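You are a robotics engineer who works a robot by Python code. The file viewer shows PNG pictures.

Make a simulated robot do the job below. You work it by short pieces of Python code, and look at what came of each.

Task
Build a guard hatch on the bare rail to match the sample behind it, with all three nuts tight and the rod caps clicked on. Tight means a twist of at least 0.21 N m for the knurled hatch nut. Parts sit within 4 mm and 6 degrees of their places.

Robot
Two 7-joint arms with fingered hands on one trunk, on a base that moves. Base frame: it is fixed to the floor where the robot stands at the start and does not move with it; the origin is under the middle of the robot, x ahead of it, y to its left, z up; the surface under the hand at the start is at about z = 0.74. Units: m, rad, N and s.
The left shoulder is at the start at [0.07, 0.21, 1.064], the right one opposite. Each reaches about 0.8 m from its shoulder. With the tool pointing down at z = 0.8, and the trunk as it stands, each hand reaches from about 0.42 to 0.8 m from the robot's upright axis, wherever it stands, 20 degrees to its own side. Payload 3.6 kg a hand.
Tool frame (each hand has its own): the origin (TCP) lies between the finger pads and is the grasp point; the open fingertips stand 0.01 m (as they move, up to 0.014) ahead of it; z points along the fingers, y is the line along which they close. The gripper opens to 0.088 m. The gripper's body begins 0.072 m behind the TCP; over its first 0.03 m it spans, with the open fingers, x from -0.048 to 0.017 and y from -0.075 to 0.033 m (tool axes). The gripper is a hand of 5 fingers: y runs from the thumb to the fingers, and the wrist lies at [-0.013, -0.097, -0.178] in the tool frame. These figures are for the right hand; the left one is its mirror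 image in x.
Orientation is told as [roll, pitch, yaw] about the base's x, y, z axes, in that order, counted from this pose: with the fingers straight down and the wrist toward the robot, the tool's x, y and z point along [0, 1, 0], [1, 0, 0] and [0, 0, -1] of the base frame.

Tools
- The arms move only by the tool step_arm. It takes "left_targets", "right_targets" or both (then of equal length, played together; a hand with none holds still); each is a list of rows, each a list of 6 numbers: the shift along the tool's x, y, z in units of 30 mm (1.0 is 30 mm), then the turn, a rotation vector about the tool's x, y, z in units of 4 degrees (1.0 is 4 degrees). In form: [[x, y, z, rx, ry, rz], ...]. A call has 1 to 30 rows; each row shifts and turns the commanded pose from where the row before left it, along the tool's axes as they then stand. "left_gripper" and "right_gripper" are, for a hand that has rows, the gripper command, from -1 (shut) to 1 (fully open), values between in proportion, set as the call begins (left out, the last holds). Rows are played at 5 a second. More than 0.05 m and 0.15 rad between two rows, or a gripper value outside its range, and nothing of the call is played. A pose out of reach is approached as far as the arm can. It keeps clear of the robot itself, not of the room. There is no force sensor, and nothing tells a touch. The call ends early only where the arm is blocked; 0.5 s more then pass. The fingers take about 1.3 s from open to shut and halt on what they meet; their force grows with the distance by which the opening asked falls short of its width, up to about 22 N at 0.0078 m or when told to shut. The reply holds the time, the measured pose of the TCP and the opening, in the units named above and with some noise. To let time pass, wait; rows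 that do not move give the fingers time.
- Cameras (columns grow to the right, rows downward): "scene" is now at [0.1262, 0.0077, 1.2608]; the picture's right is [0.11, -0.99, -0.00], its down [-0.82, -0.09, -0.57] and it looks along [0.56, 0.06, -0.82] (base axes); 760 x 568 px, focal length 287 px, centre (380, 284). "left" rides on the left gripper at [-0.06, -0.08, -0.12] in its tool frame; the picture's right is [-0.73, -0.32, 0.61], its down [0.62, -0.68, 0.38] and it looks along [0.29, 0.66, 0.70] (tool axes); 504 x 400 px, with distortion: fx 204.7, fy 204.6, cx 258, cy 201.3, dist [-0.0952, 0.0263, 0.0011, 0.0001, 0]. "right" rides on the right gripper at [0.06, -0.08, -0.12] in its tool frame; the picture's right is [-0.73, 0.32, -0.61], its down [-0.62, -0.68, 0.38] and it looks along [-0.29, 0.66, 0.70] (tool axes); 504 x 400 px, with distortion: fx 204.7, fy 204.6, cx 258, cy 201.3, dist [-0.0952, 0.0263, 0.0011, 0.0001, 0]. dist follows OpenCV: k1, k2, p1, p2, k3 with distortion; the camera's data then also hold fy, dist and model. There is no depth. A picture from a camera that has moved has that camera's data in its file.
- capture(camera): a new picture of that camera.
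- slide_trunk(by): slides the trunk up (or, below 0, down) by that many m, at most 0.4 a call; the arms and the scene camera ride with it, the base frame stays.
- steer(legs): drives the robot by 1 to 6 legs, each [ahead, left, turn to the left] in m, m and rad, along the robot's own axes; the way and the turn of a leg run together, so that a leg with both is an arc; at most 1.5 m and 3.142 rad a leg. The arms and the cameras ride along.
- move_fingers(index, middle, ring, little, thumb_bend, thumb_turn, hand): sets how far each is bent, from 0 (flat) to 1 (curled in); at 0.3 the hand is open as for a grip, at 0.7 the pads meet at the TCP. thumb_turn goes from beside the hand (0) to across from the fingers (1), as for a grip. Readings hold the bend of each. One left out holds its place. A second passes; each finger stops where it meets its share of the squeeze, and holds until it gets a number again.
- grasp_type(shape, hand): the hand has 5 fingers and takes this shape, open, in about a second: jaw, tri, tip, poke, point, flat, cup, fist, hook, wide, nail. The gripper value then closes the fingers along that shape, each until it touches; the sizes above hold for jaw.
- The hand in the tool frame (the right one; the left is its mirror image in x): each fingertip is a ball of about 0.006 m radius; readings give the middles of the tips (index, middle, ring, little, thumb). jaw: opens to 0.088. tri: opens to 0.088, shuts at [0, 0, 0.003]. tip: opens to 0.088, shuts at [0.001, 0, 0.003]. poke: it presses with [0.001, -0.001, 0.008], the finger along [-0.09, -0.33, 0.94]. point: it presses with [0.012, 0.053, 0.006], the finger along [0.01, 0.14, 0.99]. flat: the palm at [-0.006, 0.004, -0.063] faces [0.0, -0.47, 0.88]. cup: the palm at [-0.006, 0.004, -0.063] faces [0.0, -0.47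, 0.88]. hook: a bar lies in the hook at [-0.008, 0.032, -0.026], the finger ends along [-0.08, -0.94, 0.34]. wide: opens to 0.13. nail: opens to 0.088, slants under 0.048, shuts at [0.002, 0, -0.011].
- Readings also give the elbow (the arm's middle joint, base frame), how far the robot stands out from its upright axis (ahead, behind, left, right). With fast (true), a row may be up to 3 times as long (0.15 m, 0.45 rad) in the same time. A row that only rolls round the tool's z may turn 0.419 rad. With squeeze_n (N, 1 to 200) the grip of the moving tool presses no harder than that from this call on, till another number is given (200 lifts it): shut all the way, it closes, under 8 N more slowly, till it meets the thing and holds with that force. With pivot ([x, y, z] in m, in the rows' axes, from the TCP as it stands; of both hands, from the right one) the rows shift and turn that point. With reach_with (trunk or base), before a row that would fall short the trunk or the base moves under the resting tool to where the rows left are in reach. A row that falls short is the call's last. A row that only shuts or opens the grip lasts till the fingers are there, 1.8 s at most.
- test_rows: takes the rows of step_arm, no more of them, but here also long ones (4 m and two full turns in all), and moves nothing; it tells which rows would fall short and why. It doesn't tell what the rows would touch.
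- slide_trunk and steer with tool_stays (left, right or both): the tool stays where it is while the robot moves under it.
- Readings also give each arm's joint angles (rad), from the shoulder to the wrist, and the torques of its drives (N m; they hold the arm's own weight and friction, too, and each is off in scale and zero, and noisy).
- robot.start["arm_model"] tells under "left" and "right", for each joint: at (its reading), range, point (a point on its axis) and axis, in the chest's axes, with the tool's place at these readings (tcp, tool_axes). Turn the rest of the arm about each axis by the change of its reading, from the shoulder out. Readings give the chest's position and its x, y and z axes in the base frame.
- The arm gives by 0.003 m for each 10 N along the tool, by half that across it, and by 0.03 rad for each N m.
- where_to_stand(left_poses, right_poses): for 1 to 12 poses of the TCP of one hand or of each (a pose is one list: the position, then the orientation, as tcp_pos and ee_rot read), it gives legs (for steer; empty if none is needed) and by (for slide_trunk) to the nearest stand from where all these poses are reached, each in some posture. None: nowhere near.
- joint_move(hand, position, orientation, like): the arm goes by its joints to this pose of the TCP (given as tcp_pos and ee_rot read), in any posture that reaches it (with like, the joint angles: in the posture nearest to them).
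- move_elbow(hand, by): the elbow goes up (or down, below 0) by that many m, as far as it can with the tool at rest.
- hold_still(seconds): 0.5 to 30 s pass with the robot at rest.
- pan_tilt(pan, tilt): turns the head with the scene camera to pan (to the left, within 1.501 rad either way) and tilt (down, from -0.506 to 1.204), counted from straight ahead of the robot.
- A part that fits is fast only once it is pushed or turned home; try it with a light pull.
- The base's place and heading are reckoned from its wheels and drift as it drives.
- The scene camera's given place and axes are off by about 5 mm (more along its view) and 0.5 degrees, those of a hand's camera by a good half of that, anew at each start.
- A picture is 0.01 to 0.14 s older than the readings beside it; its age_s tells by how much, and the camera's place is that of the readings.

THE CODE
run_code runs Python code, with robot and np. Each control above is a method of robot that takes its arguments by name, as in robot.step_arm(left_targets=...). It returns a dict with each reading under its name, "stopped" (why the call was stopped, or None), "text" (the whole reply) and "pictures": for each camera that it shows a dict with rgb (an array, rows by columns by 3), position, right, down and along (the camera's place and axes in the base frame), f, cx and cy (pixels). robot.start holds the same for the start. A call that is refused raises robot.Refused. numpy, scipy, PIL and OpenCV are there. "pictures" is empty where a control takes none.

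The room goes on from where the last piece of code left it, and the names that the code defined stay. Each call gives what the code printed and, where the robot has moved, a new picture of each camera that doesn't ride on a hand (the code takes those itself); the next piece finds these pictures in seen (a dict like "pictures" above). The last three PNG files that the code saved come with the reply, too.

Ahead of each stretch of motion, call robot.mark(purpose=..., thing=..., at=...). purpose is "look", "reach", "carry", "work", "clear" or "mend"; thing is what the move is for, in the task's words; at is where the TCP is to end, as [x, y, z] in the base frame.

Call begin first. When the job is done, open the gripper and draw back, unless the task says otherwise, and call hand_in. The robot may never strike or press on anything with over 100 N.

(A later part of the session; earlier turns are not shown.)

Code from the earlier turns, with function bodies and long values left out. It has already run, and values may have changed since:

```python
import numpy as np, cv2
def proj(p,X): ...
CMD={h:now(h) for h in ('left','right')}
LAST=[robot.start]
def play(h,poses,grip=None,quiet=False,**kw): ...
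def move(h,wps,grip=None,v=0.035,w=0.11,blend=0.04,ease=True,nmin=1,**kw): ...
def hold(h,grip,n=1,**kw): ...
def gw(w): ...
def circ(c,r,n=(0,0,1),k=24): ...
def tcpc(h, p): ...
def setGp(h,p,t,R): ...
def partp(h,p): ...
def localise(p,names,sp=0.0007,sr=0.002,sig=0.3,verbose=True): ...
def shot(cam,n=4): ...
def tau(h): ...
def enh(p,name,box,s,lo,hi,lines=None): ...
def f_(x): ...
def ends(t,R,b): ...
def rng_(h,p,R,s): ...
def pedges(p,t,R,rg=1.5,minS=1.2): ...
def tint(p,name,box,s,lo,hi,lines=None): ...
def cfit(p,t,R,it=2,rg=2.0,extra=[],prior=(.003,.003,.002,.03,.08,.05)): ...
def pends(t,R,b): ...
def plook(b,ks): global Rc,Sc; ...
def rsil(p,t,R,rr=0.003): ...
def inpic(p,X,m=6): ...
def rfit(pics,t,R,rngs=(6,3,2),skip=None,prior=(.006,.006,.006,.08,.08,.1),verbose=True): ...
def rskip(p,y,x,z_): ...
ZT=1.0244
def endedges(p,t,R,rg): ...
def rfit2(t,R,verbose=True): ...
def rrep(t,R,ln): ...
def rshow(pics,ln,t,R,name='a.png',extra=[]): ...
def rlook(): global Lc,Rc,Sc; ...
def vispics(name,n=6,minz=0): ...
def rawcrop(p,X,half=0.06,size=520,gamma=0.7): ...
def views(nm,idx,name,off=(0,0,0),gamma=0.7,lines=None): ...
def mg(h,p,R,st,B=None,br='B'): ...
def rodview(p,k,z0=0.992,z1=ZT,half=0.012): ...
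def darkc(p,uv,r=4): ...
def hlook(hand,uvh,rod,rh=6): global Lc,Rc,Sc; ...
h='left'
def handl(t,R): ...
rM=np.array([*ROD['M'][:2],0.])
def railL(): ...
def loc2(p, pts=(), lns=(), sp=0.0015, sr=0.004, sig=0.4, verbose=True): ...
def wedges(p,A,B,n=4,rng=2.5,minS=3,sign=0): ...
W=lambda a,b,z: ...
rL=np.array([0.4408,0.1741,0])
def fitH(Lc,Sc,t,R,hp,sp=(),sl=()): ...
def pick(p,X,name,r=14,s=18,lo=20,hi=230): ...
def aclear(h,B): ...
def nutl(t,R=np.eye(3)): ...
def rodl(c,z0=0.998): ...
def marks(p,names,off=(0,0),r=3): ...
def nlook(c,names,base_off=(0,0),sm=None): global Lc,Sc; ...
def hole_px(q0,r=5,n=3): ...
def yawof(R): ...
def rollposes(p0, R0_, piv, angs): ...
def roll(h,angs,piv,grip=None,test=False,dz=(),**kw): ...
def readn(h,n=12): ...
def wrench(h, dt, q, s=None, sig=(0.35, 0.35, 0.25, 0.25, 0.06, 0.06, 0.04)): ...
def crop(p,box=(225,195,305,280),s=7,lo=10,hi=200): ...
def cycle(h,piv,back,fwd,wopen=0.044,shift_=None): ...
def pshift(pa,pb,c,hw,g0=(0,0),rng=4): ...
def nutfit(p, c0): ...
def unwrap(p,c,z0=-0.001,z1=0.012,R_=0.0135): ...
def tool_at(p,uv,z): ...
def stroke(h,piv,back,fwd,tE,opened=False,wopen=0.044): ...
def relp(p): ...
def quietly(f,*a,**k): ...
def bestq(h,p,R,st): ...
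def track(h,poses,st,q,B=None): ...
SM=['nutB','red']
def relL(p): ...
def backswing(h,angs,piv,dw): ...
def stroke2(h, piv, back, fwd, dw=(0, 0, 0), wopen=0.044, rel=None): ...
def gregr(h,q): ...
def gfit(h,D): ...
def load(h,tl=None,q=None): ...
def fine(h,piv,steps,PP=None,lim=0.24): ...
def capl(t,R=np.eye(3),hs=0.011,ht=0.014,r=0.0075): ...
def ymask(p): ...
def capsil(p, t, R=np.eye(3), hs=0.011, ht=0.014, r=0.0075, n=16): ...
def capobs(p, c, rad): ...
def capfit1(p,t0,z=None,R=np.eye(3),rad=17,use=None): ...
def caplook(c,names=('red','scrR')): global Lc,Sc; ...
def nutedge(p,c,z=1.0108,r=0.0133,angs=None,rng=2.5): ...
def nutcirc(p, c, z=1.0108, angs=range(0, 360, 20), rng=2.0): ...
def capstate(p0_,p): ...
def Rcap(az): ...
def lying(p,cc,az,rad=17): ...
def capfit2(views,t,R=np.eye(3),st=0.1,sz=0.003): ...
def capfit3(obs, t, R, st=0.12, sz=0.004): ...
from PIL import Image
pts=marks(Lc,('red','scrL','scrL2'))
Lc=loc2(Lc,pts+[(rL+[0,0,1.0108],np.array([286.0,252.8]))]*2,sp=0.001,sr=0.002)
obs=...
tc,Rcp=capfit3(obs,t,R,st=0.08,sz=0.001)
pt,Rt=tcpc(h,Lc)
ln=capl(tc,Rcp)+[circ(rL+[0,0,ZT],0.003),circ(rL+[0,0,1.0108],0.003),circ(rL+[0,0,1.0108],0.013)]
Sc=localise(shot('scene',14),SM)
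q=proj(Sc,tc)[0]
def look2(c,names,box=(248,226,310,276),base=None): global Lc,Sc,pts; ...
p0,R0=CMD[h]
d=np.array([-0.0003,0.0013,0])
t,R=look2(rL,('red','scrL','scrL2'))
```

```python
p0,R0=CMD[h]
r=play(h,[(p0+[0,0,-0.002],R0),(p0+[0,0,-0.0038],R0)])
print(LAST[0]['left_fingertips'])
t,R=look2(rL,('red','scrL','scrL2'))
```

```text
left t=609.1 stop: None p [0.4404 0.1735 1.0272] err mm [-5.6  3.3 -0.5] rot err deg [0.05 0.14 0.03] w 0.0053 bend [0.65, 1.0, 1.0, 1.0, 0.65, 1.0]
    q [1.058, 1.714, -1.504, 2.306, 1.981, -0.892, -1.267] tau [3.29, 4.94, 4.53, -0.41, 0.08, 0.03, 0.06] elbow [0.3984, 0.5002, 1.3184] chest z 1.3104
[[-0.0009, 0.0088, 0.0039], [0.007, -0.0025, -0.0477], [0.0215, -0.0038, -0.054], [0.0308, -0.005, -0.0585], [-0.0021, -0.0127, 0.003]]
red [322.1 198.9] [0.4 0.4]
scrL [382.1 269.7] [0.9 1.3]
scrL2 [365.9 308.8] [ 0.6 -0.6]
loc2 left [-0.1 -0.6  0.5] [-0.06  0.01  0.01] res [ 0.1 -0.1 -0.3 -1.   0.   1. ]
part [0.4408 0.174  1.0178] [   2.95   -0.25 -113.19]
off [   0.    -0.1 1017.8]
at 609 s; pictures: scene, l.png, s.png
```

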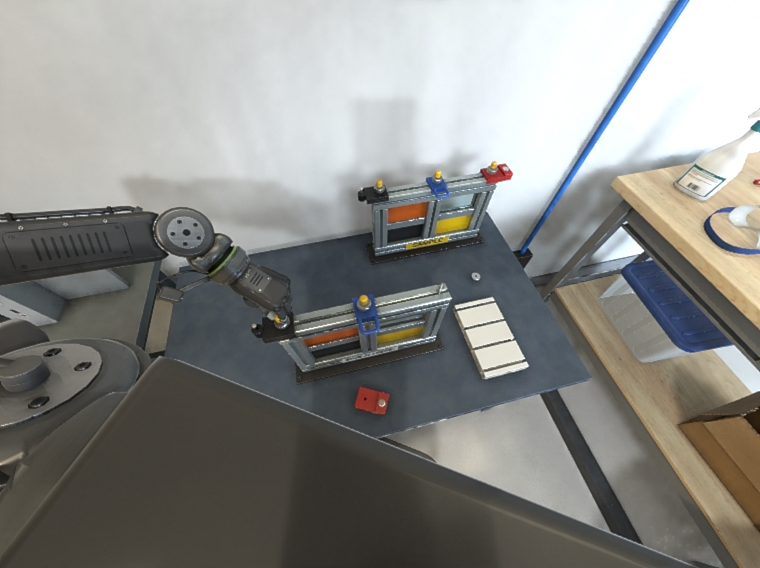

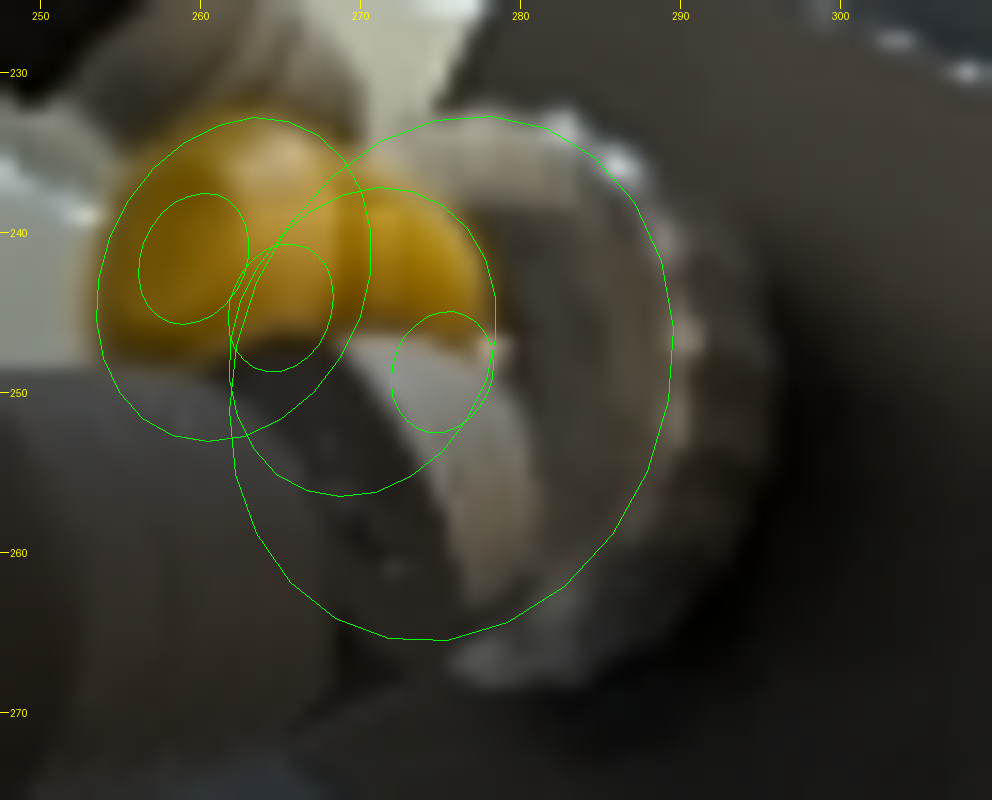

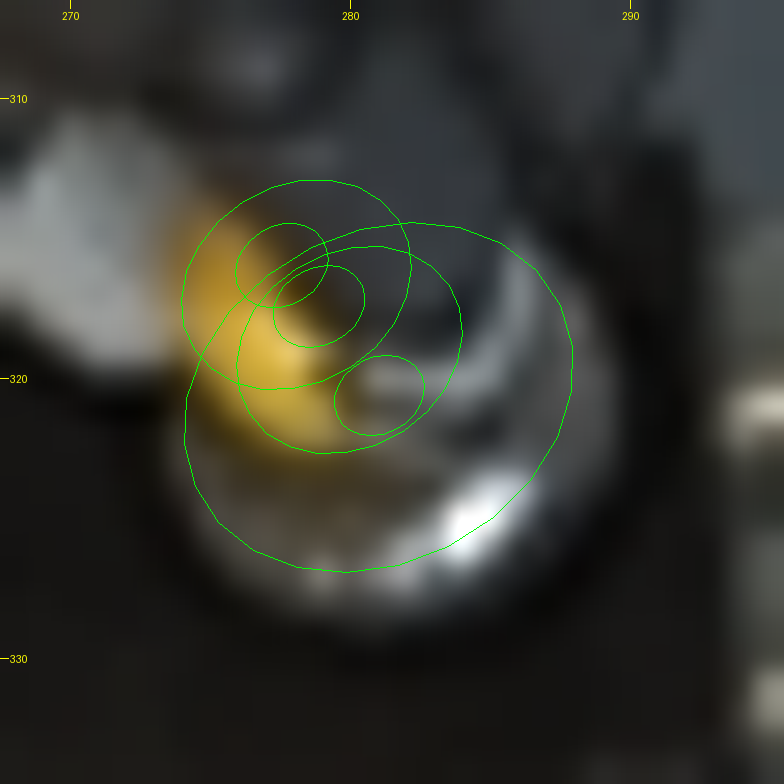

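```python
robot.mark(purpose='clear',thing='rod cap on the left rod',at=[0.441,0.174,1.052])
r=hold(h,gw(0.030),n=1)
La=shot(h,10)
p0,R0=CMD[h]
r=move(h,[(p0+[0,0,0.026],R0)],v=0.014,squeeze_n=200)
robot.mark(purpose='work',thing='press the left rod cap home',at=[0.441,0.174,1.036])
r=robot.grasp_type(shape='poke',hand='left'); LAST[0]=r; print(r['text'])
Lc=shot(h,12); pts=marks(Lc,('red','scrL','scrL2')); Lc=loc2(Lc,pts,sp=0.001,sr=0.002)
c=rL; t=c+[0,0,1.018]
ln=capl(t,np.eye(3))+[circ(c+[0,0,1.0108],0.013)]
enh(Lc,'l.png',(240,215,320,280),12,10,250,lines=ln)
print(tcpc(h,Lc))
```

```text
left t=611.0 stop: None p [0.4406 0.1739 1.0271] err mm [-5.3  3.7 -0.6] rot err deg [0.06 0.12 0.04] w 0.0277 bend [0.55, 0.94, 0.95, 0.97, 0.57, 1.0]
    q [1.058, 1.714, -1.504, 2.306, 1.981, -0.892, -1.267] tau [3.55, 4.76, 4.6, 0.25, 0.42, 0.1, 0.05] elbow [0.3984, 0.5002, 1.3184] chest z 1.3104
left t=612.2 stop: None p [0.4397 0.1737 1.0531] err mm [-6.3  3.5 -0.6] rot err deg [0.06 0.08 0.03] w 0.0277 bend [0.55, 0.93, 0.95, 0.96, 0.57, 1.0]
    q [1.093, 1.749, -1.447, 2.337, 2.025, -0.955, -1.237] tau [3.82, 4.89, 5.01, 0.06, 0.49, 0.03, 0.08] elbow [0.3885, 0.5043, 1.3244] chest z 1.3104
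time_s: 613.8
left_tcp_pos: [0.4421, 0.1796, 1.054]
left_ee_rot: [-0.003, 0.0, -2.174]
left_width: 0.0002
left_shape: poke
left_bend: [0.7, 0.92, 0.93, 0.92, 1.0, 0.94]
left_fingertips: [[-0.0022, 0.003, 0.0034], [0.0072, -0.0019, -0.0381], [0.0208, -0.0065, -0.0439], [0.0315, -0.0076, -0.0458], [-0.0091, 0.0016, -0.0314]]
left_joint angles: [1.093, 1.749, -1.447, 2.335, 2.025, -0.956, -1.239]
left_joint torques: [3.49, 4.62, 4.7, -0.02, 0.38, 0.09, 0.11]
left_elbow: [0.3885, 0.5043, 1.3244]
right_tcp_pos: [0.1395, -0.4978, 1.3351]
right_ee_rot: [0.141, 0.002, -0.612]
right_width: 0.0391
right_shape: tri
right_bend: [0.52, 0.52, 0.95, 0.96, 0.53, 1.0]
right_fingertips: [[0.0062, 0.0253, 0.0033], [-0.0073, 0.0265, 0.0039], [-0.0216, -0.0063, -0.0476], [-0.0308, -0.0077, -0.0521], [0.0004, -0.0267, 0.0039]]
right_joint angles: [0.513, 1.943, -0.162, 1.782, 2.007, -1.196, 0.192]
right_joint torques: [5.56, 13.05, 8.64, -1.13, 0.04, 0.77, 0.04]
right_elbow: [-0.1956, -0.3276, 1.4194]
trunk travel left (down, up): [-0.842, 0.098]
robot x, y, heading: [0.0501, 0.1078, -0.613]
stands out: [0.473, 0.267, 0.583, 0.567]
chest position: [0.0532, 0.106, 1.3104]
chest axes: [[0.8203, -0.5719, -0.0011], [0.5719, 0.8203, 0.0001], [0.0008, -0.0007, 1.0]]
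head pan, tilt: [0.349, 1.0]
red [326.2 203.5] [ 0.4 -0.2]
scrL [384.  271.8] [0.8 0.4]
scrL2 [368.8 308.8] [ 0.2 -0.9]
loc2 left [ 0.3 -0.3  0.2] [-0.03 -0.03  0.03] res [-0.  -0.  -0.4 -0.6  0.2  0.7]
(array([0.4402, 0.1735, 1.0533]), array([[ 0.8198, -0.5726, -0.0016],
       [-0.5726, -0.8198,  0.0006],
       [-0.0017,  0.0004, -1.    ]]))
at 614 s; pictures: scene, l.png
```

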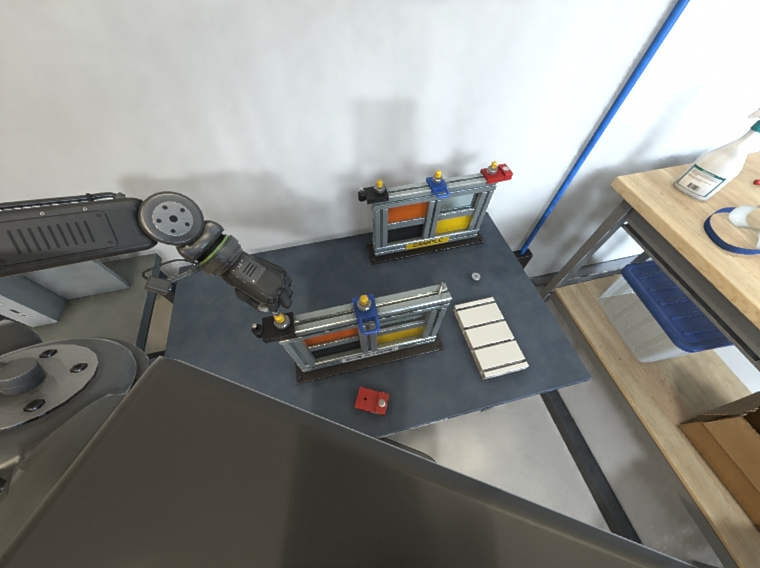

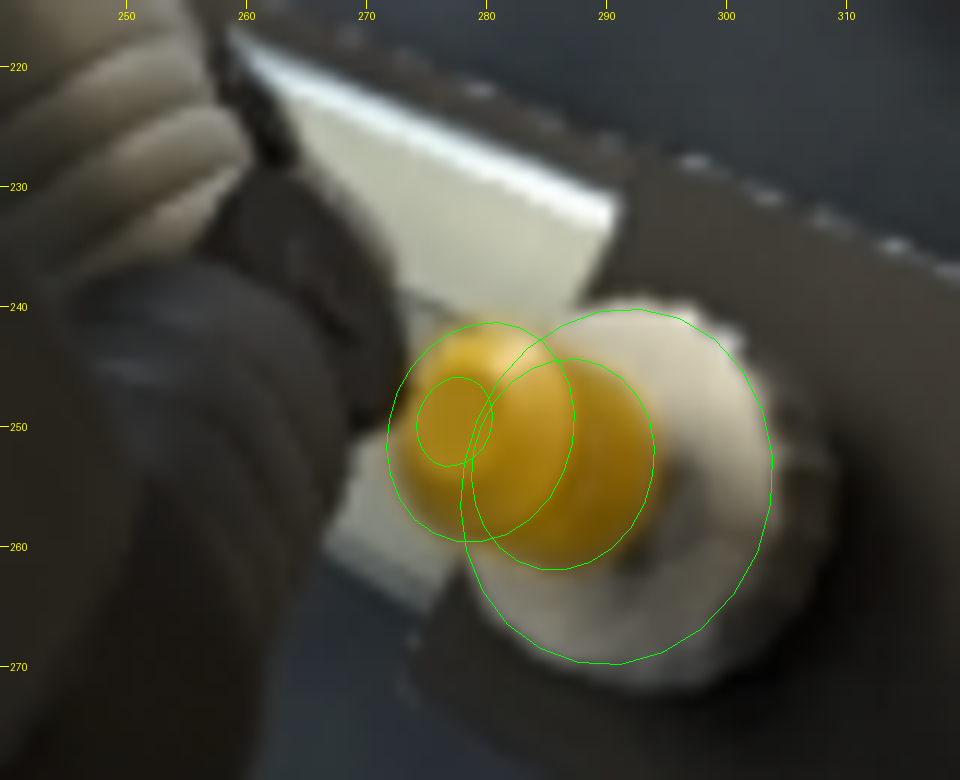

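```python
Lb=Lc; Sb=localise(shot('scene',16),SM,verbose=False)
pt,Rt=tcpc(h,Lc); p0,R0=CMD[h]
tg=rL-Rt@np.array([-0.002,0.0025,0]); d=tg-pt; d[2]=0; print(np.round(d*1000,1))
zoff=p0[2]-pt[2]
P=lambda z:(np.array([p0[0]+d[0],p0[1]+d[1],z+zoff]),R0)
r=play(h,[P(1.050),P(1.046),P(1.0435)]); tfree=tau(h).copy(); print(LAST[0]['left_fingertips'][0])
Lc=shot(h,10); Lc=loc2(Lc,marks(Lc,('red','scrL','scrL2')),sp=0.001,sr=0.002); pt,Rt=tcpc(h,Lc)
print('ball',np.round((pt+Rt@np.array(LAST[0]['left_fingertips'][0])-rL)*1000,1))
enh(Lc,'l.png',(240,215,320,280),12,10,250,lines=ln)
q=proj(Sb,rL+[0,0,1.025])[0]; Sc=localise(shot('scene',12),SM,verbose=False); enh(Sc,'s.png',(q[0]-14,q[1]-14,q[0]+16,q[1]+16),24,15,240,lines=ln)
```

```text
[3.6 1.5 0. ]
left t=615.0 stop: None p [0.4424 0.1761 1.0449] err mm [-7.2  4.4  1. ] rot err deg [ 0.09  0.08 -0.03] w 0.0002 bend [0.71, 0.93, 0.95, 0.96, 1.0, 1.0]
    q [1.077, 1.738, -1.464, 2.313, 2.018, -0.939, -1.264] tau [2.96, 4.15, 4.92, 0.11, 0.33, 0.18, 0.11] elbow [0.39, 0.5007, 1.3246] chest z 1.3104
[-0.0024, 0.0001, 0.0023]
red [324.3 200.8] [ 0.5 -0.6]
scrL [382.4 269.1] [1.3 0.3]
scrL2 [367.  306.5] [ 0.8 -0.6]
loc2 left [ 0.5 -0.7  0. ] [-0.05 -0.06  0.03] res [ 0.1  0.2 -0.4 -0.5  0.   0.4]
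ball [   0.3    2.5 1042.7]
at 615 s; pictures: scene, l.png, s.png
```

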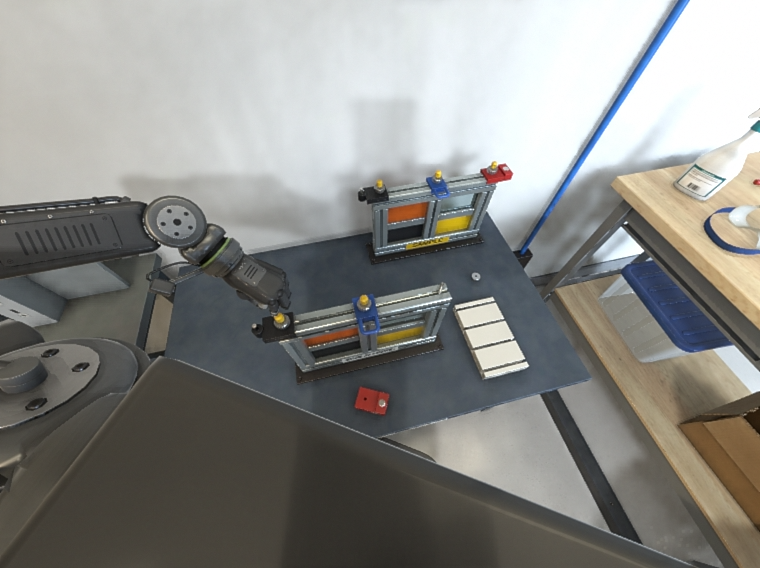

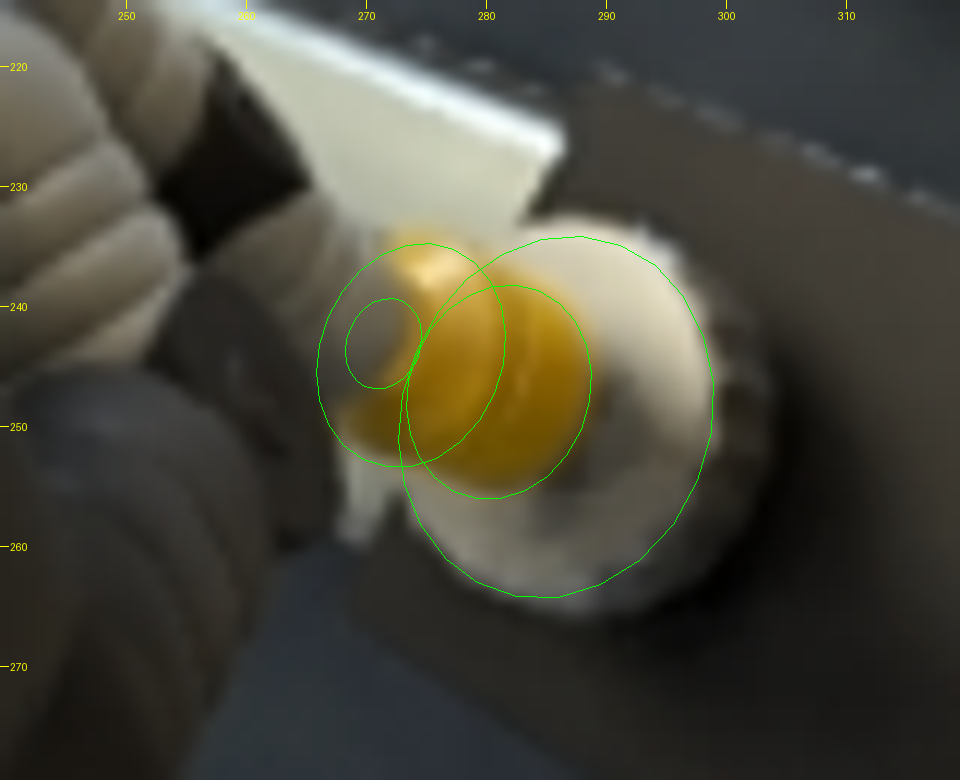

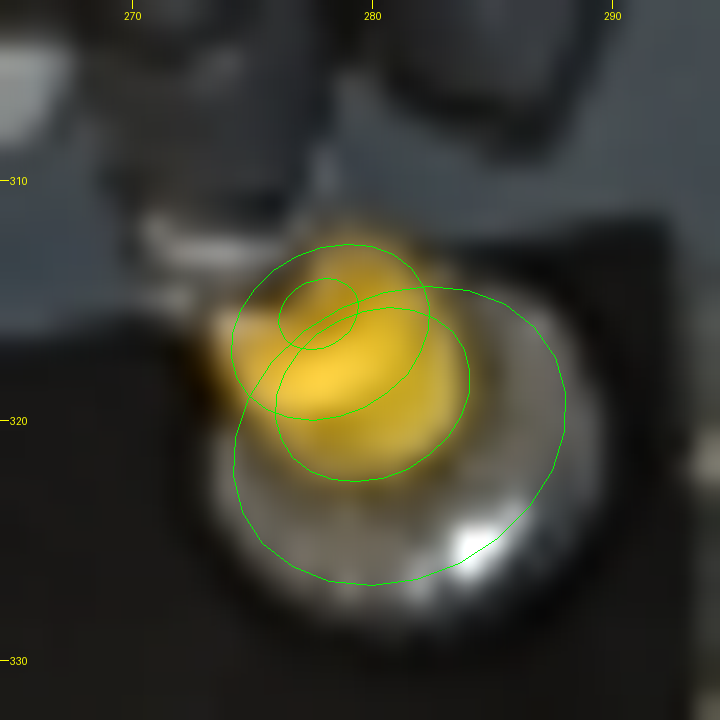

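```python
Lb2=Lc
p0,R0=CMD[h]; d=np.array([-0.0003,-0.0024,0])
def press(dzs,c,names=('red','scrL','scrL2'),d=np.zeros(3)):
    global Lc,Sc
    p0,R0=CMD[h]
    r=play(h,[(p0+d+[0,0,-z/1000],R0) for z in dzs]); print(LAST[0][h+'_fingertips'][0])
    x=wrench(h,tau(h)-tfree,LAST[0][h+'_joint angles'])
    Lc=shot(h,10); Lc=loc2(Lc,marks(Lc,names),sp=0.001,sr=0.002); pt,Rt=tcpc(h,Lc)
    print('ball',np.round((pt+Rt@np.array(LAST[0][h+'_fingertips'][0])-c)*1000,1))
    ln=capl(c+[0,0,1.018],np.eye(3))+[circ(c+[0,0,1.014],0.0074),circ(c+[0,0,1.0108],0.013)]
    q=proj(Lc,c+[0,0,1.02])[0]; enh(Lc,'l.png',(q[0]-25,q[1]-22,q[0]+30,q[1]+25),16,10,250,lines=ln)
    Sc=localise(shot('scene',12),SM,verbose=False); q=proj(Sc,c+[0,0,1.025])[0]; enh(Sc,'s.png',(q[0]-14,q[1]-14,q[0]+16,q[1]+16),24,15,240,lines=ln)
press([1.5,4.5,7,9,10.5],rL,d=d)
```

```text
left t=616.3 stop: None p [0.4411 0.1732 1.0373] err mm [-8.2  3.9  3.9] rot err deg [ 0.06  0.05 -0.05] w 0.0002 bend [0.72, 0.93, 0.95, 0.96, 1.0, 1.0]
    q [1.063, 1.717, -1.473, 2.306, 2.004, -0.918, -1.26] tau [1.2, 5.08, 2.57, -1.37, -0.83, -0.04, -0.12] elbow [0.3967, 0.4971, 1.3203] chest z 1.3106
[-0.0022, -0.0006, 0.001]
F [ 0.4 -2.2 10.1] M [-0.033  0.056  0.08 ] sd Mz 0.062 res [ 0.21  0.7  -0.35  0.12  0.02  0.03 -0.02]
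red [323.9 200.2] [1.1 0.4]
scrL [383.2 269.8] [1.5 1.2]
scrL2 [367.5 308.1] [1.7 0.6]
loc2 left [-0.1 -1.5  0.3] [-0.12  0.01  0.  ] res [-0.   0.1 -0.  -0.5 -0.2  0.2]
ball [  -1.2   -0.7 1036.6]
at 617 s; pictures: scene, l.png, s.png
```

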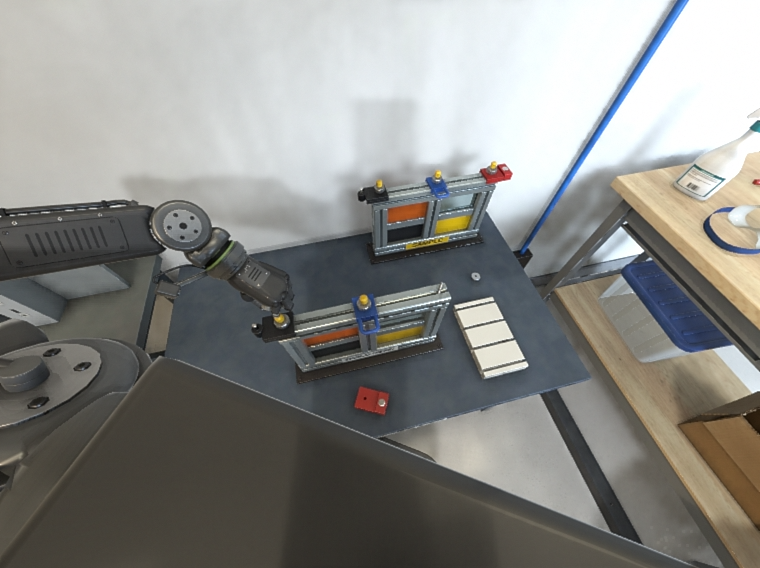

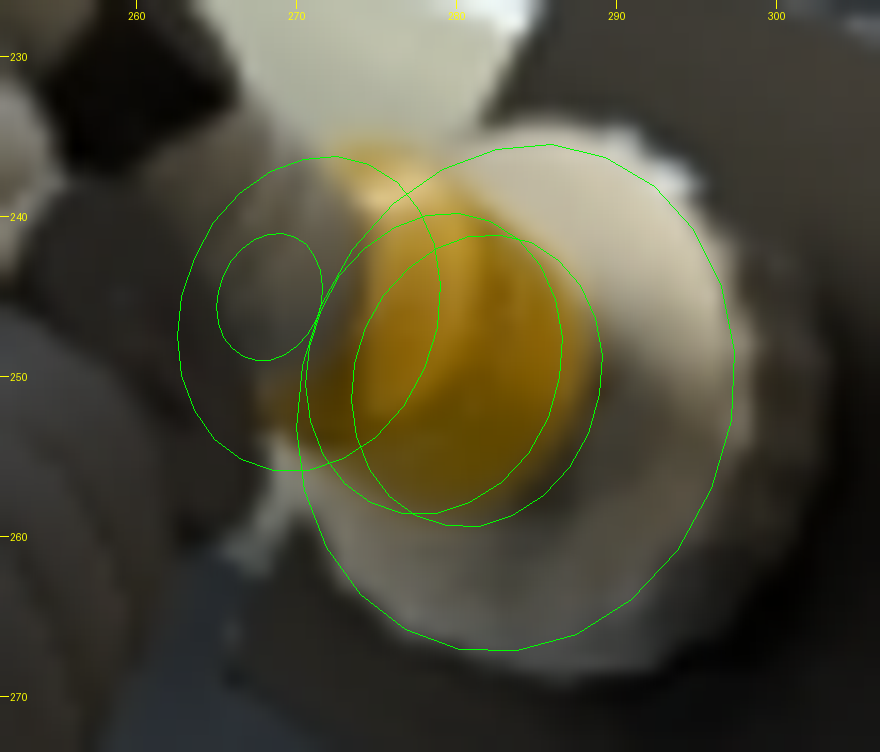

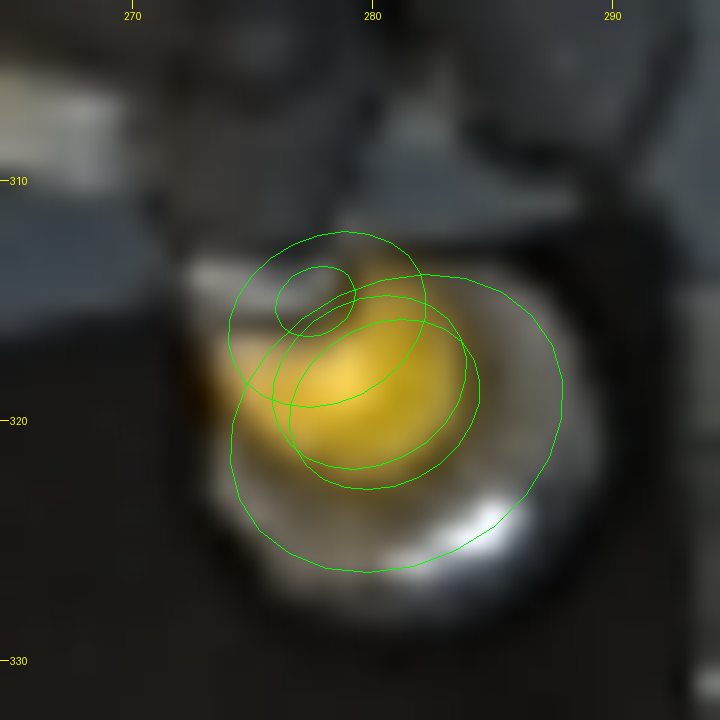

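```python
press([1.5,3,4.5],rL,d=np.array([0.0005,0,0]))
```

```text
left t=617.9 stop: None p [0.4401 0.172  1.0371] err mm [-9.6  2.7  8.2] rot err deg [-0.03  0.14  0.02] w 0.0002 bend [0.73, 0.93, 0.95, 0.96, 1.0, 1.0]
    q [1.059, 1.716, -1.473, 2.302, 2.002, -0.916, -1.262] tau [-0.43, 5.07, 0.26, -2.99, -1.83, -0.35, -0.22] elbow [0.3926, 0.4992, 1.3215] chest z 1.3103
[-0.0017, -0.0029, 0.0015]
F [ 0.5 -4.  19.8] M [-0.046  0.035  0.099] sd Mz 0.062 res [ 0.65  0.52 -0.56 -0.05  0.03  0.02 -0.02]
red [324.6 201. ] [ 0.6 -0.2]
scrL [384.1 271. ] [1.5 0.3]
scrL2 [368.3 309.5] [ 1.2 -0.5]
loc2 left [ 0.5 -1.   0.2] [-0.08 -0.05  0.  ] res [ 0.2  0.  -0.4 -0.4 -0.1  0.5]
ball [   0.2    0.2 1036. ]
at 618 s; pictures: scene, l.png, s.png
```

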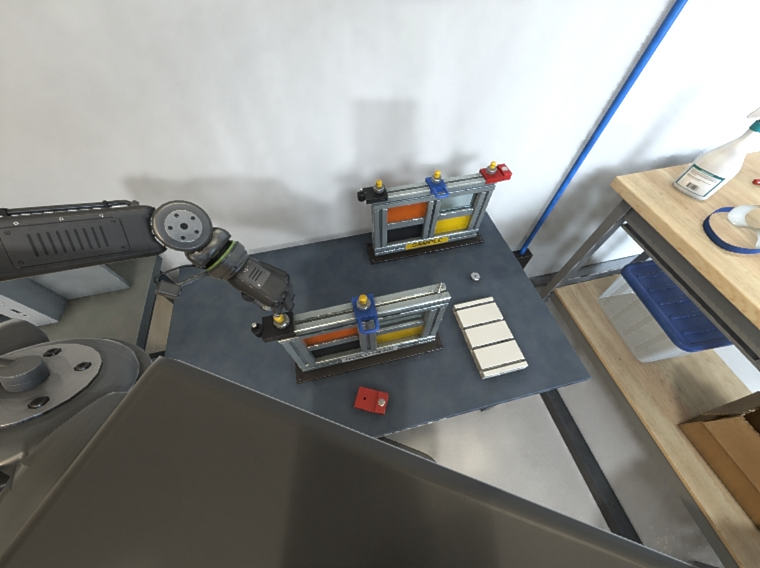

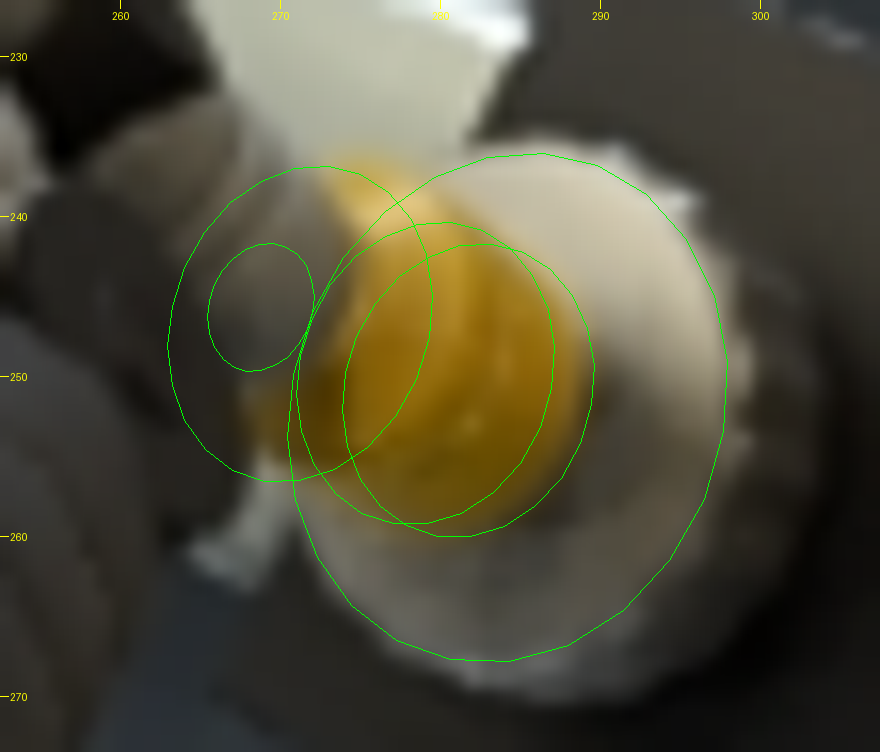

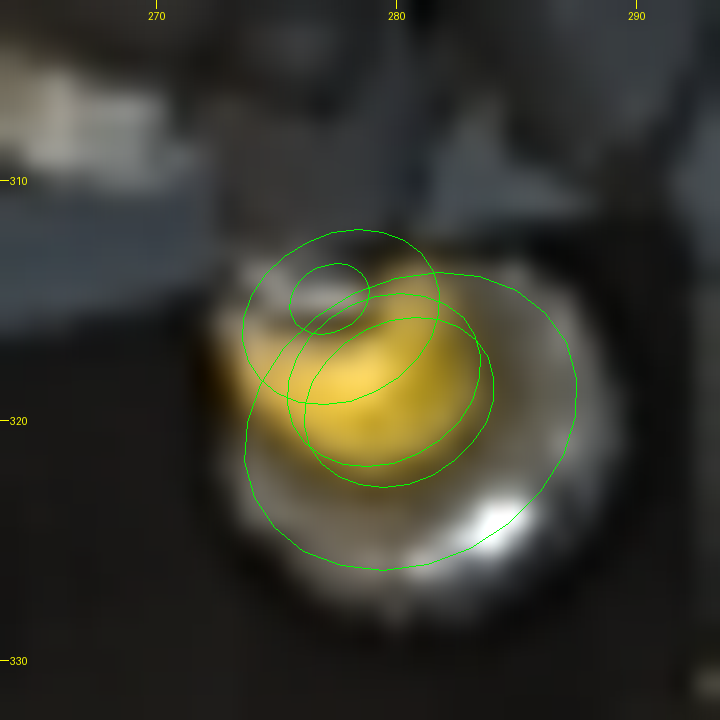

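```python
import cv2
Lc=shot(h,24); Lc=loc2(Lc,marks(Lc,('red','scrL','scrL2')),sp=0.001,sr=0.002)
def sideview(p,c,s=16,W=0.018,z0=1.004,z1=1.038,lo=10,hi=230):
    # picture resampled on the upright plane through the axis c that faces the camera
    d=np.array(p['position'])[:2]-c[:2]; d/=np.linalg.norm(d); e=np.array([-d[1],d[0],0])
    xs=np.arange(-W,W,0.001/s); zs=np.arange(z1,z0,-0.001/s); X,Z=np.meshgrid(xs,zs)
    P_=c[None,:]*[1,1,0]+X.reshape(-1,1)*e+Z.reshape(-1,1)*[0,0,1]
    uv=proj(p,P_).reshape(*X.shape,2).astype(np.float32)
    im=cv2.remap(p['rgb'].astype(np.float32),uv[...,0],uv[...,1],cv2.INTER_CUBIC)
    im=np.clip((im-lo)/(hi-lo)*255,0,255).astype(np.uint8)
    for z in np.arange(np.ceil(z0*200)/200,z1,0.005):
        y=int((z1-z)*1000*s); cv2.line(im,(0,y),(14,y),(255,255,0),1); cv2.putText(im,'%.3f'%z,(16,y+4),0,0.4,(255,255,0),1)
    return im
ims=[sideview(p,rL,s=12,z0=0.985,z1=1.045) for p in (Lb,Lb2,Lc)]
Image.fromarray(np.concatenate(ims,1)).save('l.png')
print([np.round(np.degrees(np.arctan2(p['position'][2]-1.02,np.linalg.norm(np.array(p['position'][:2])-rL[:2]))),1) for p in (Lb,Lb2,Lc)])
```

```text
red [324.6 201. ] [ 0.6 -0.2]
scrL [384.1 271. ] [1.5 0.3]
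scrL2 [368.3 309.5] [ 1.2 -0.5]
loc2 left [ 0.5 -1.   0.2] [-0.08 -0.05  0.01] res [ 0.2  0.  -0.4 -0.4 -0.1  0.5]
[np.float64(57.1), np.float64(55.2), np.float64(54.8)]
at 618 s; pictures: l.png
```

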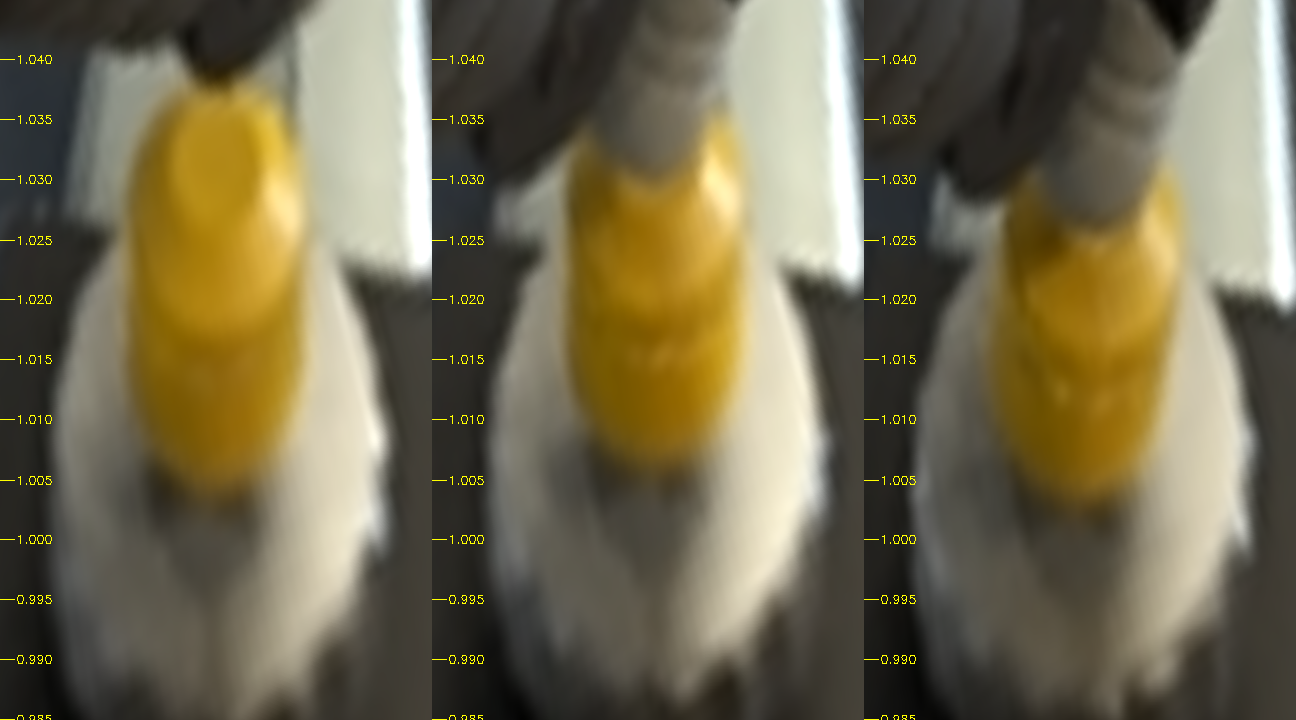

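```python
L20=Lc
press([1.5,3,4.5],rL,d=CMD[h][1]@np.array([0,0.0015,0]))
Lc=shot(h,24); Lc=loc2(Lc,marks(Lc,('red','scrL','scrL2')),sp=0.001,sr=0.002)
ims=[sideview(p,rL,s=12,z0=0.980,z1=1.045) for p in (Lb2,L20,Lc)]
Image.fromarray(np.concatenate(ims,1)).save('m.png')
```

```text
left t=619.2 stop: None p [0.4409 0.1714 1.0366] err mm [-8.   3.3 12.2] rot err deg [ 0.01 -0.03  0.05] w 0.0002 bend [0.72, 0.93, 0.95, 0.96, 1.0, 1.0]
    q [1.058, 1.712, -1.471, 2.304, 1.997, -0.911, -1.257] tau [-2.74, 4.07, -2.71, -2.74, -1.99, -0.54, -0.29] elbow [0.3947, 0.5006, 1.3212] chest z 1.3103
[-0.0027, -0.0038, 0.0011]
F [-0.7 -0.5 30. ] M [-0.113  0.056  0.125] sd Mz 0.062 res [ 0.81  0.98 -0.92 -0.27  0.08  0.04 -0.05]
red [324.9 200.2] [0.4 0.4]
scrL [384.6 270.2] [1.  1.3]
scrL2 [368.8 308.7] [0.8 0.4]
loc2 left [-0.3 -0.9  0.2] [-0.07  0.02 -0.  ] res [ 0.2  0.  -0.2 -0.6 -0.   0.3]
ball [  -0.3    1.  1035.7]
red [324.9 200.2] [0.4 0.4]
scrL [384.6 270.2] [1.  1.2]
scrL2 [368.8 308.7] [0.8 0.4]
loc2 left [-0.3 -0.9  0.2] [-0.07  0.02 -0.01] res [ 0.2  0.  -0.2 -0.6 -0.1  0.3]
at 619 s; pictures: scene, l.png, s.png, m.png
```

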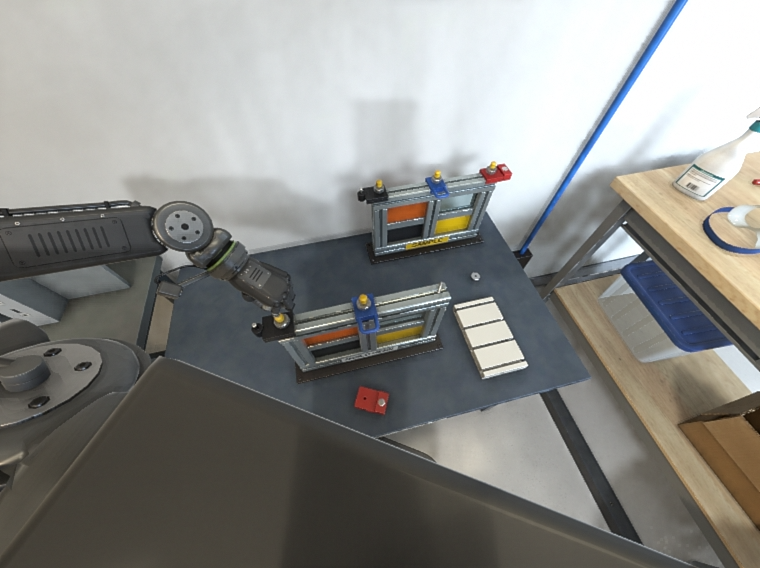

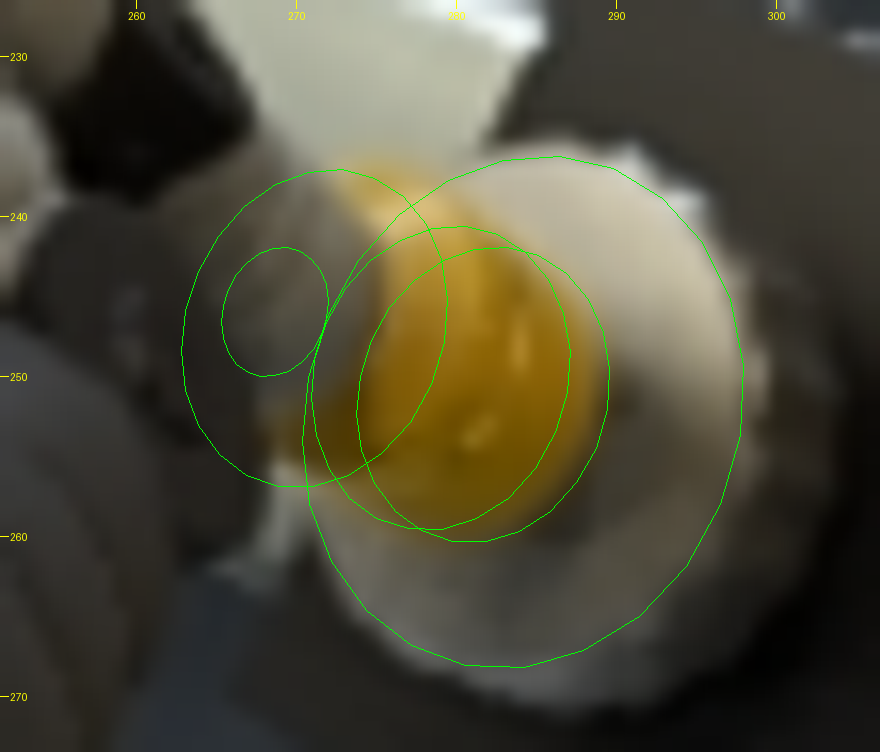

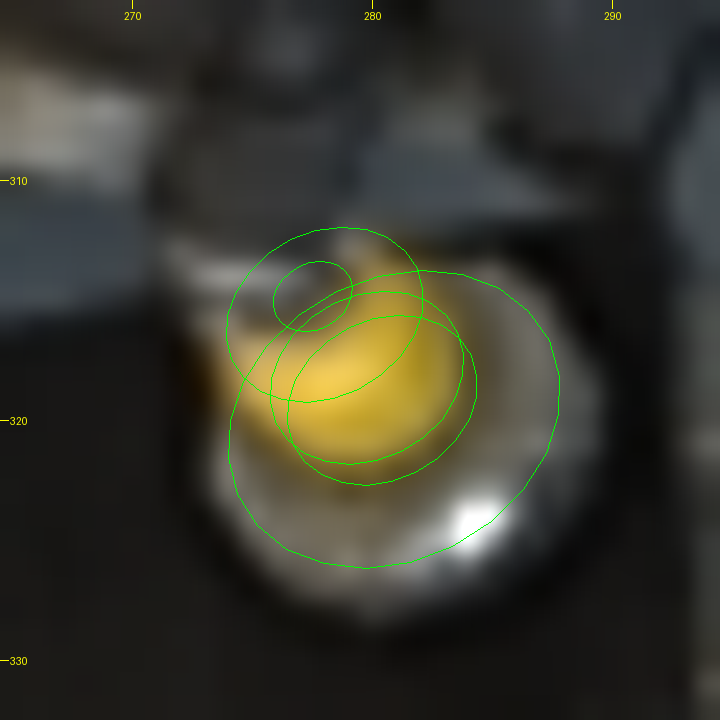

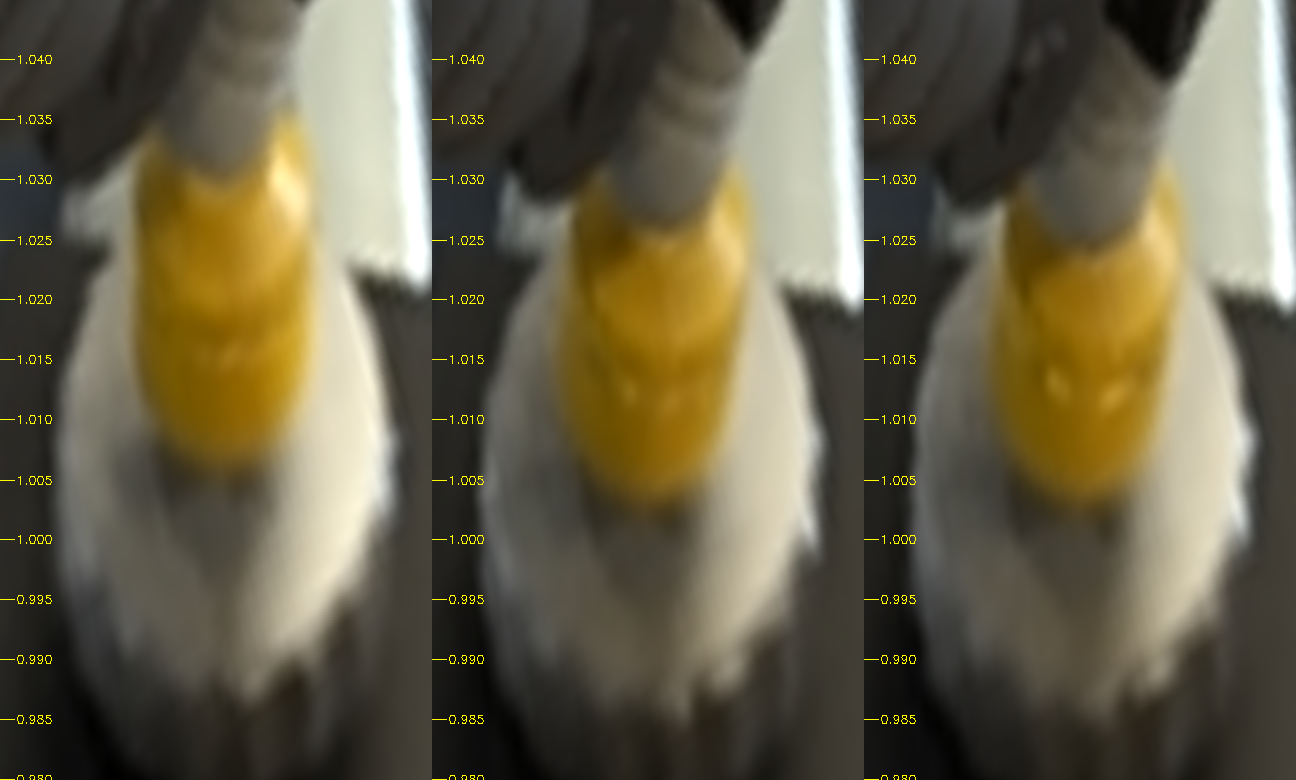

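```python
L30=Lc
robot.mark(purpose='clear',thing='left rod cap',at=[0.441,0.173,1.054])
p0,R0=CMD[h]
r=move(h,[(p0+[-0.001,0.001,0.029],R0)],v=0.012)
Lc=shot(h,24); Lc=loc2(Lc,marks(Lc,('red','scrL','scrL2')),sp=0.001,sr=0.002); print(tcpc(h,Lc)[0],tcpc(h,Lb)[0])
ims=[sideview(p,rL,s=12,z0=0.980,z1=1.045) for p in (Lb,Lc)]
Image.fromarray(np.concatenate(ims,1)).save('m.png')
Sc=localise(shot('scene',24),SM,verbose=False)
ims=[sideview(p,c,s=10,z0=0.980,z1=1.05) for p,c in ((Sb,rL),(Sc,rL),(Sc,rM))]
Image.fromarray(np.concatenate(ims,1)).save('s.png')
enh(Lc,'l.png',(255,228,320,280),14,10,250)
```

```text
left t=620.7 stop: None p [0.4436 0.1736 1.0547] err mm [-4.3  4.5  1.3] rot err deg [ 0.1  0.1 -0. ] w 0.0002 bend [0.71, 0.93, 0.95, 0.96, 1.0, 1.0]
    q [1.08, 1.74, -1.429, 2.327, 2.028, -0.958, -1.236] tau [3.35, 4.54, 4.7, -0.36, 0.47, 0.06, 0.06] elbow [0.3893, 0.5006, 1.3249] chest z 1.3097
red [327.1 202.3] [0.6 0.4]
scrL [384.9 269.9] [1.4 1.4]
scrL2 [369.9 306.7] [1.4 1.4]
loc2 left [-0.7 -1.7 -0.2] [-0.1   0.05 -0.02] res [ 0.2  0.3 -0.1 -0.3 -0.2 -0.1]
[0.4428 0.1717 1.0547] [0.4402 0.1735 1.0533]
at 621 s; pictures: scene, m.png, s.png, l.png
```

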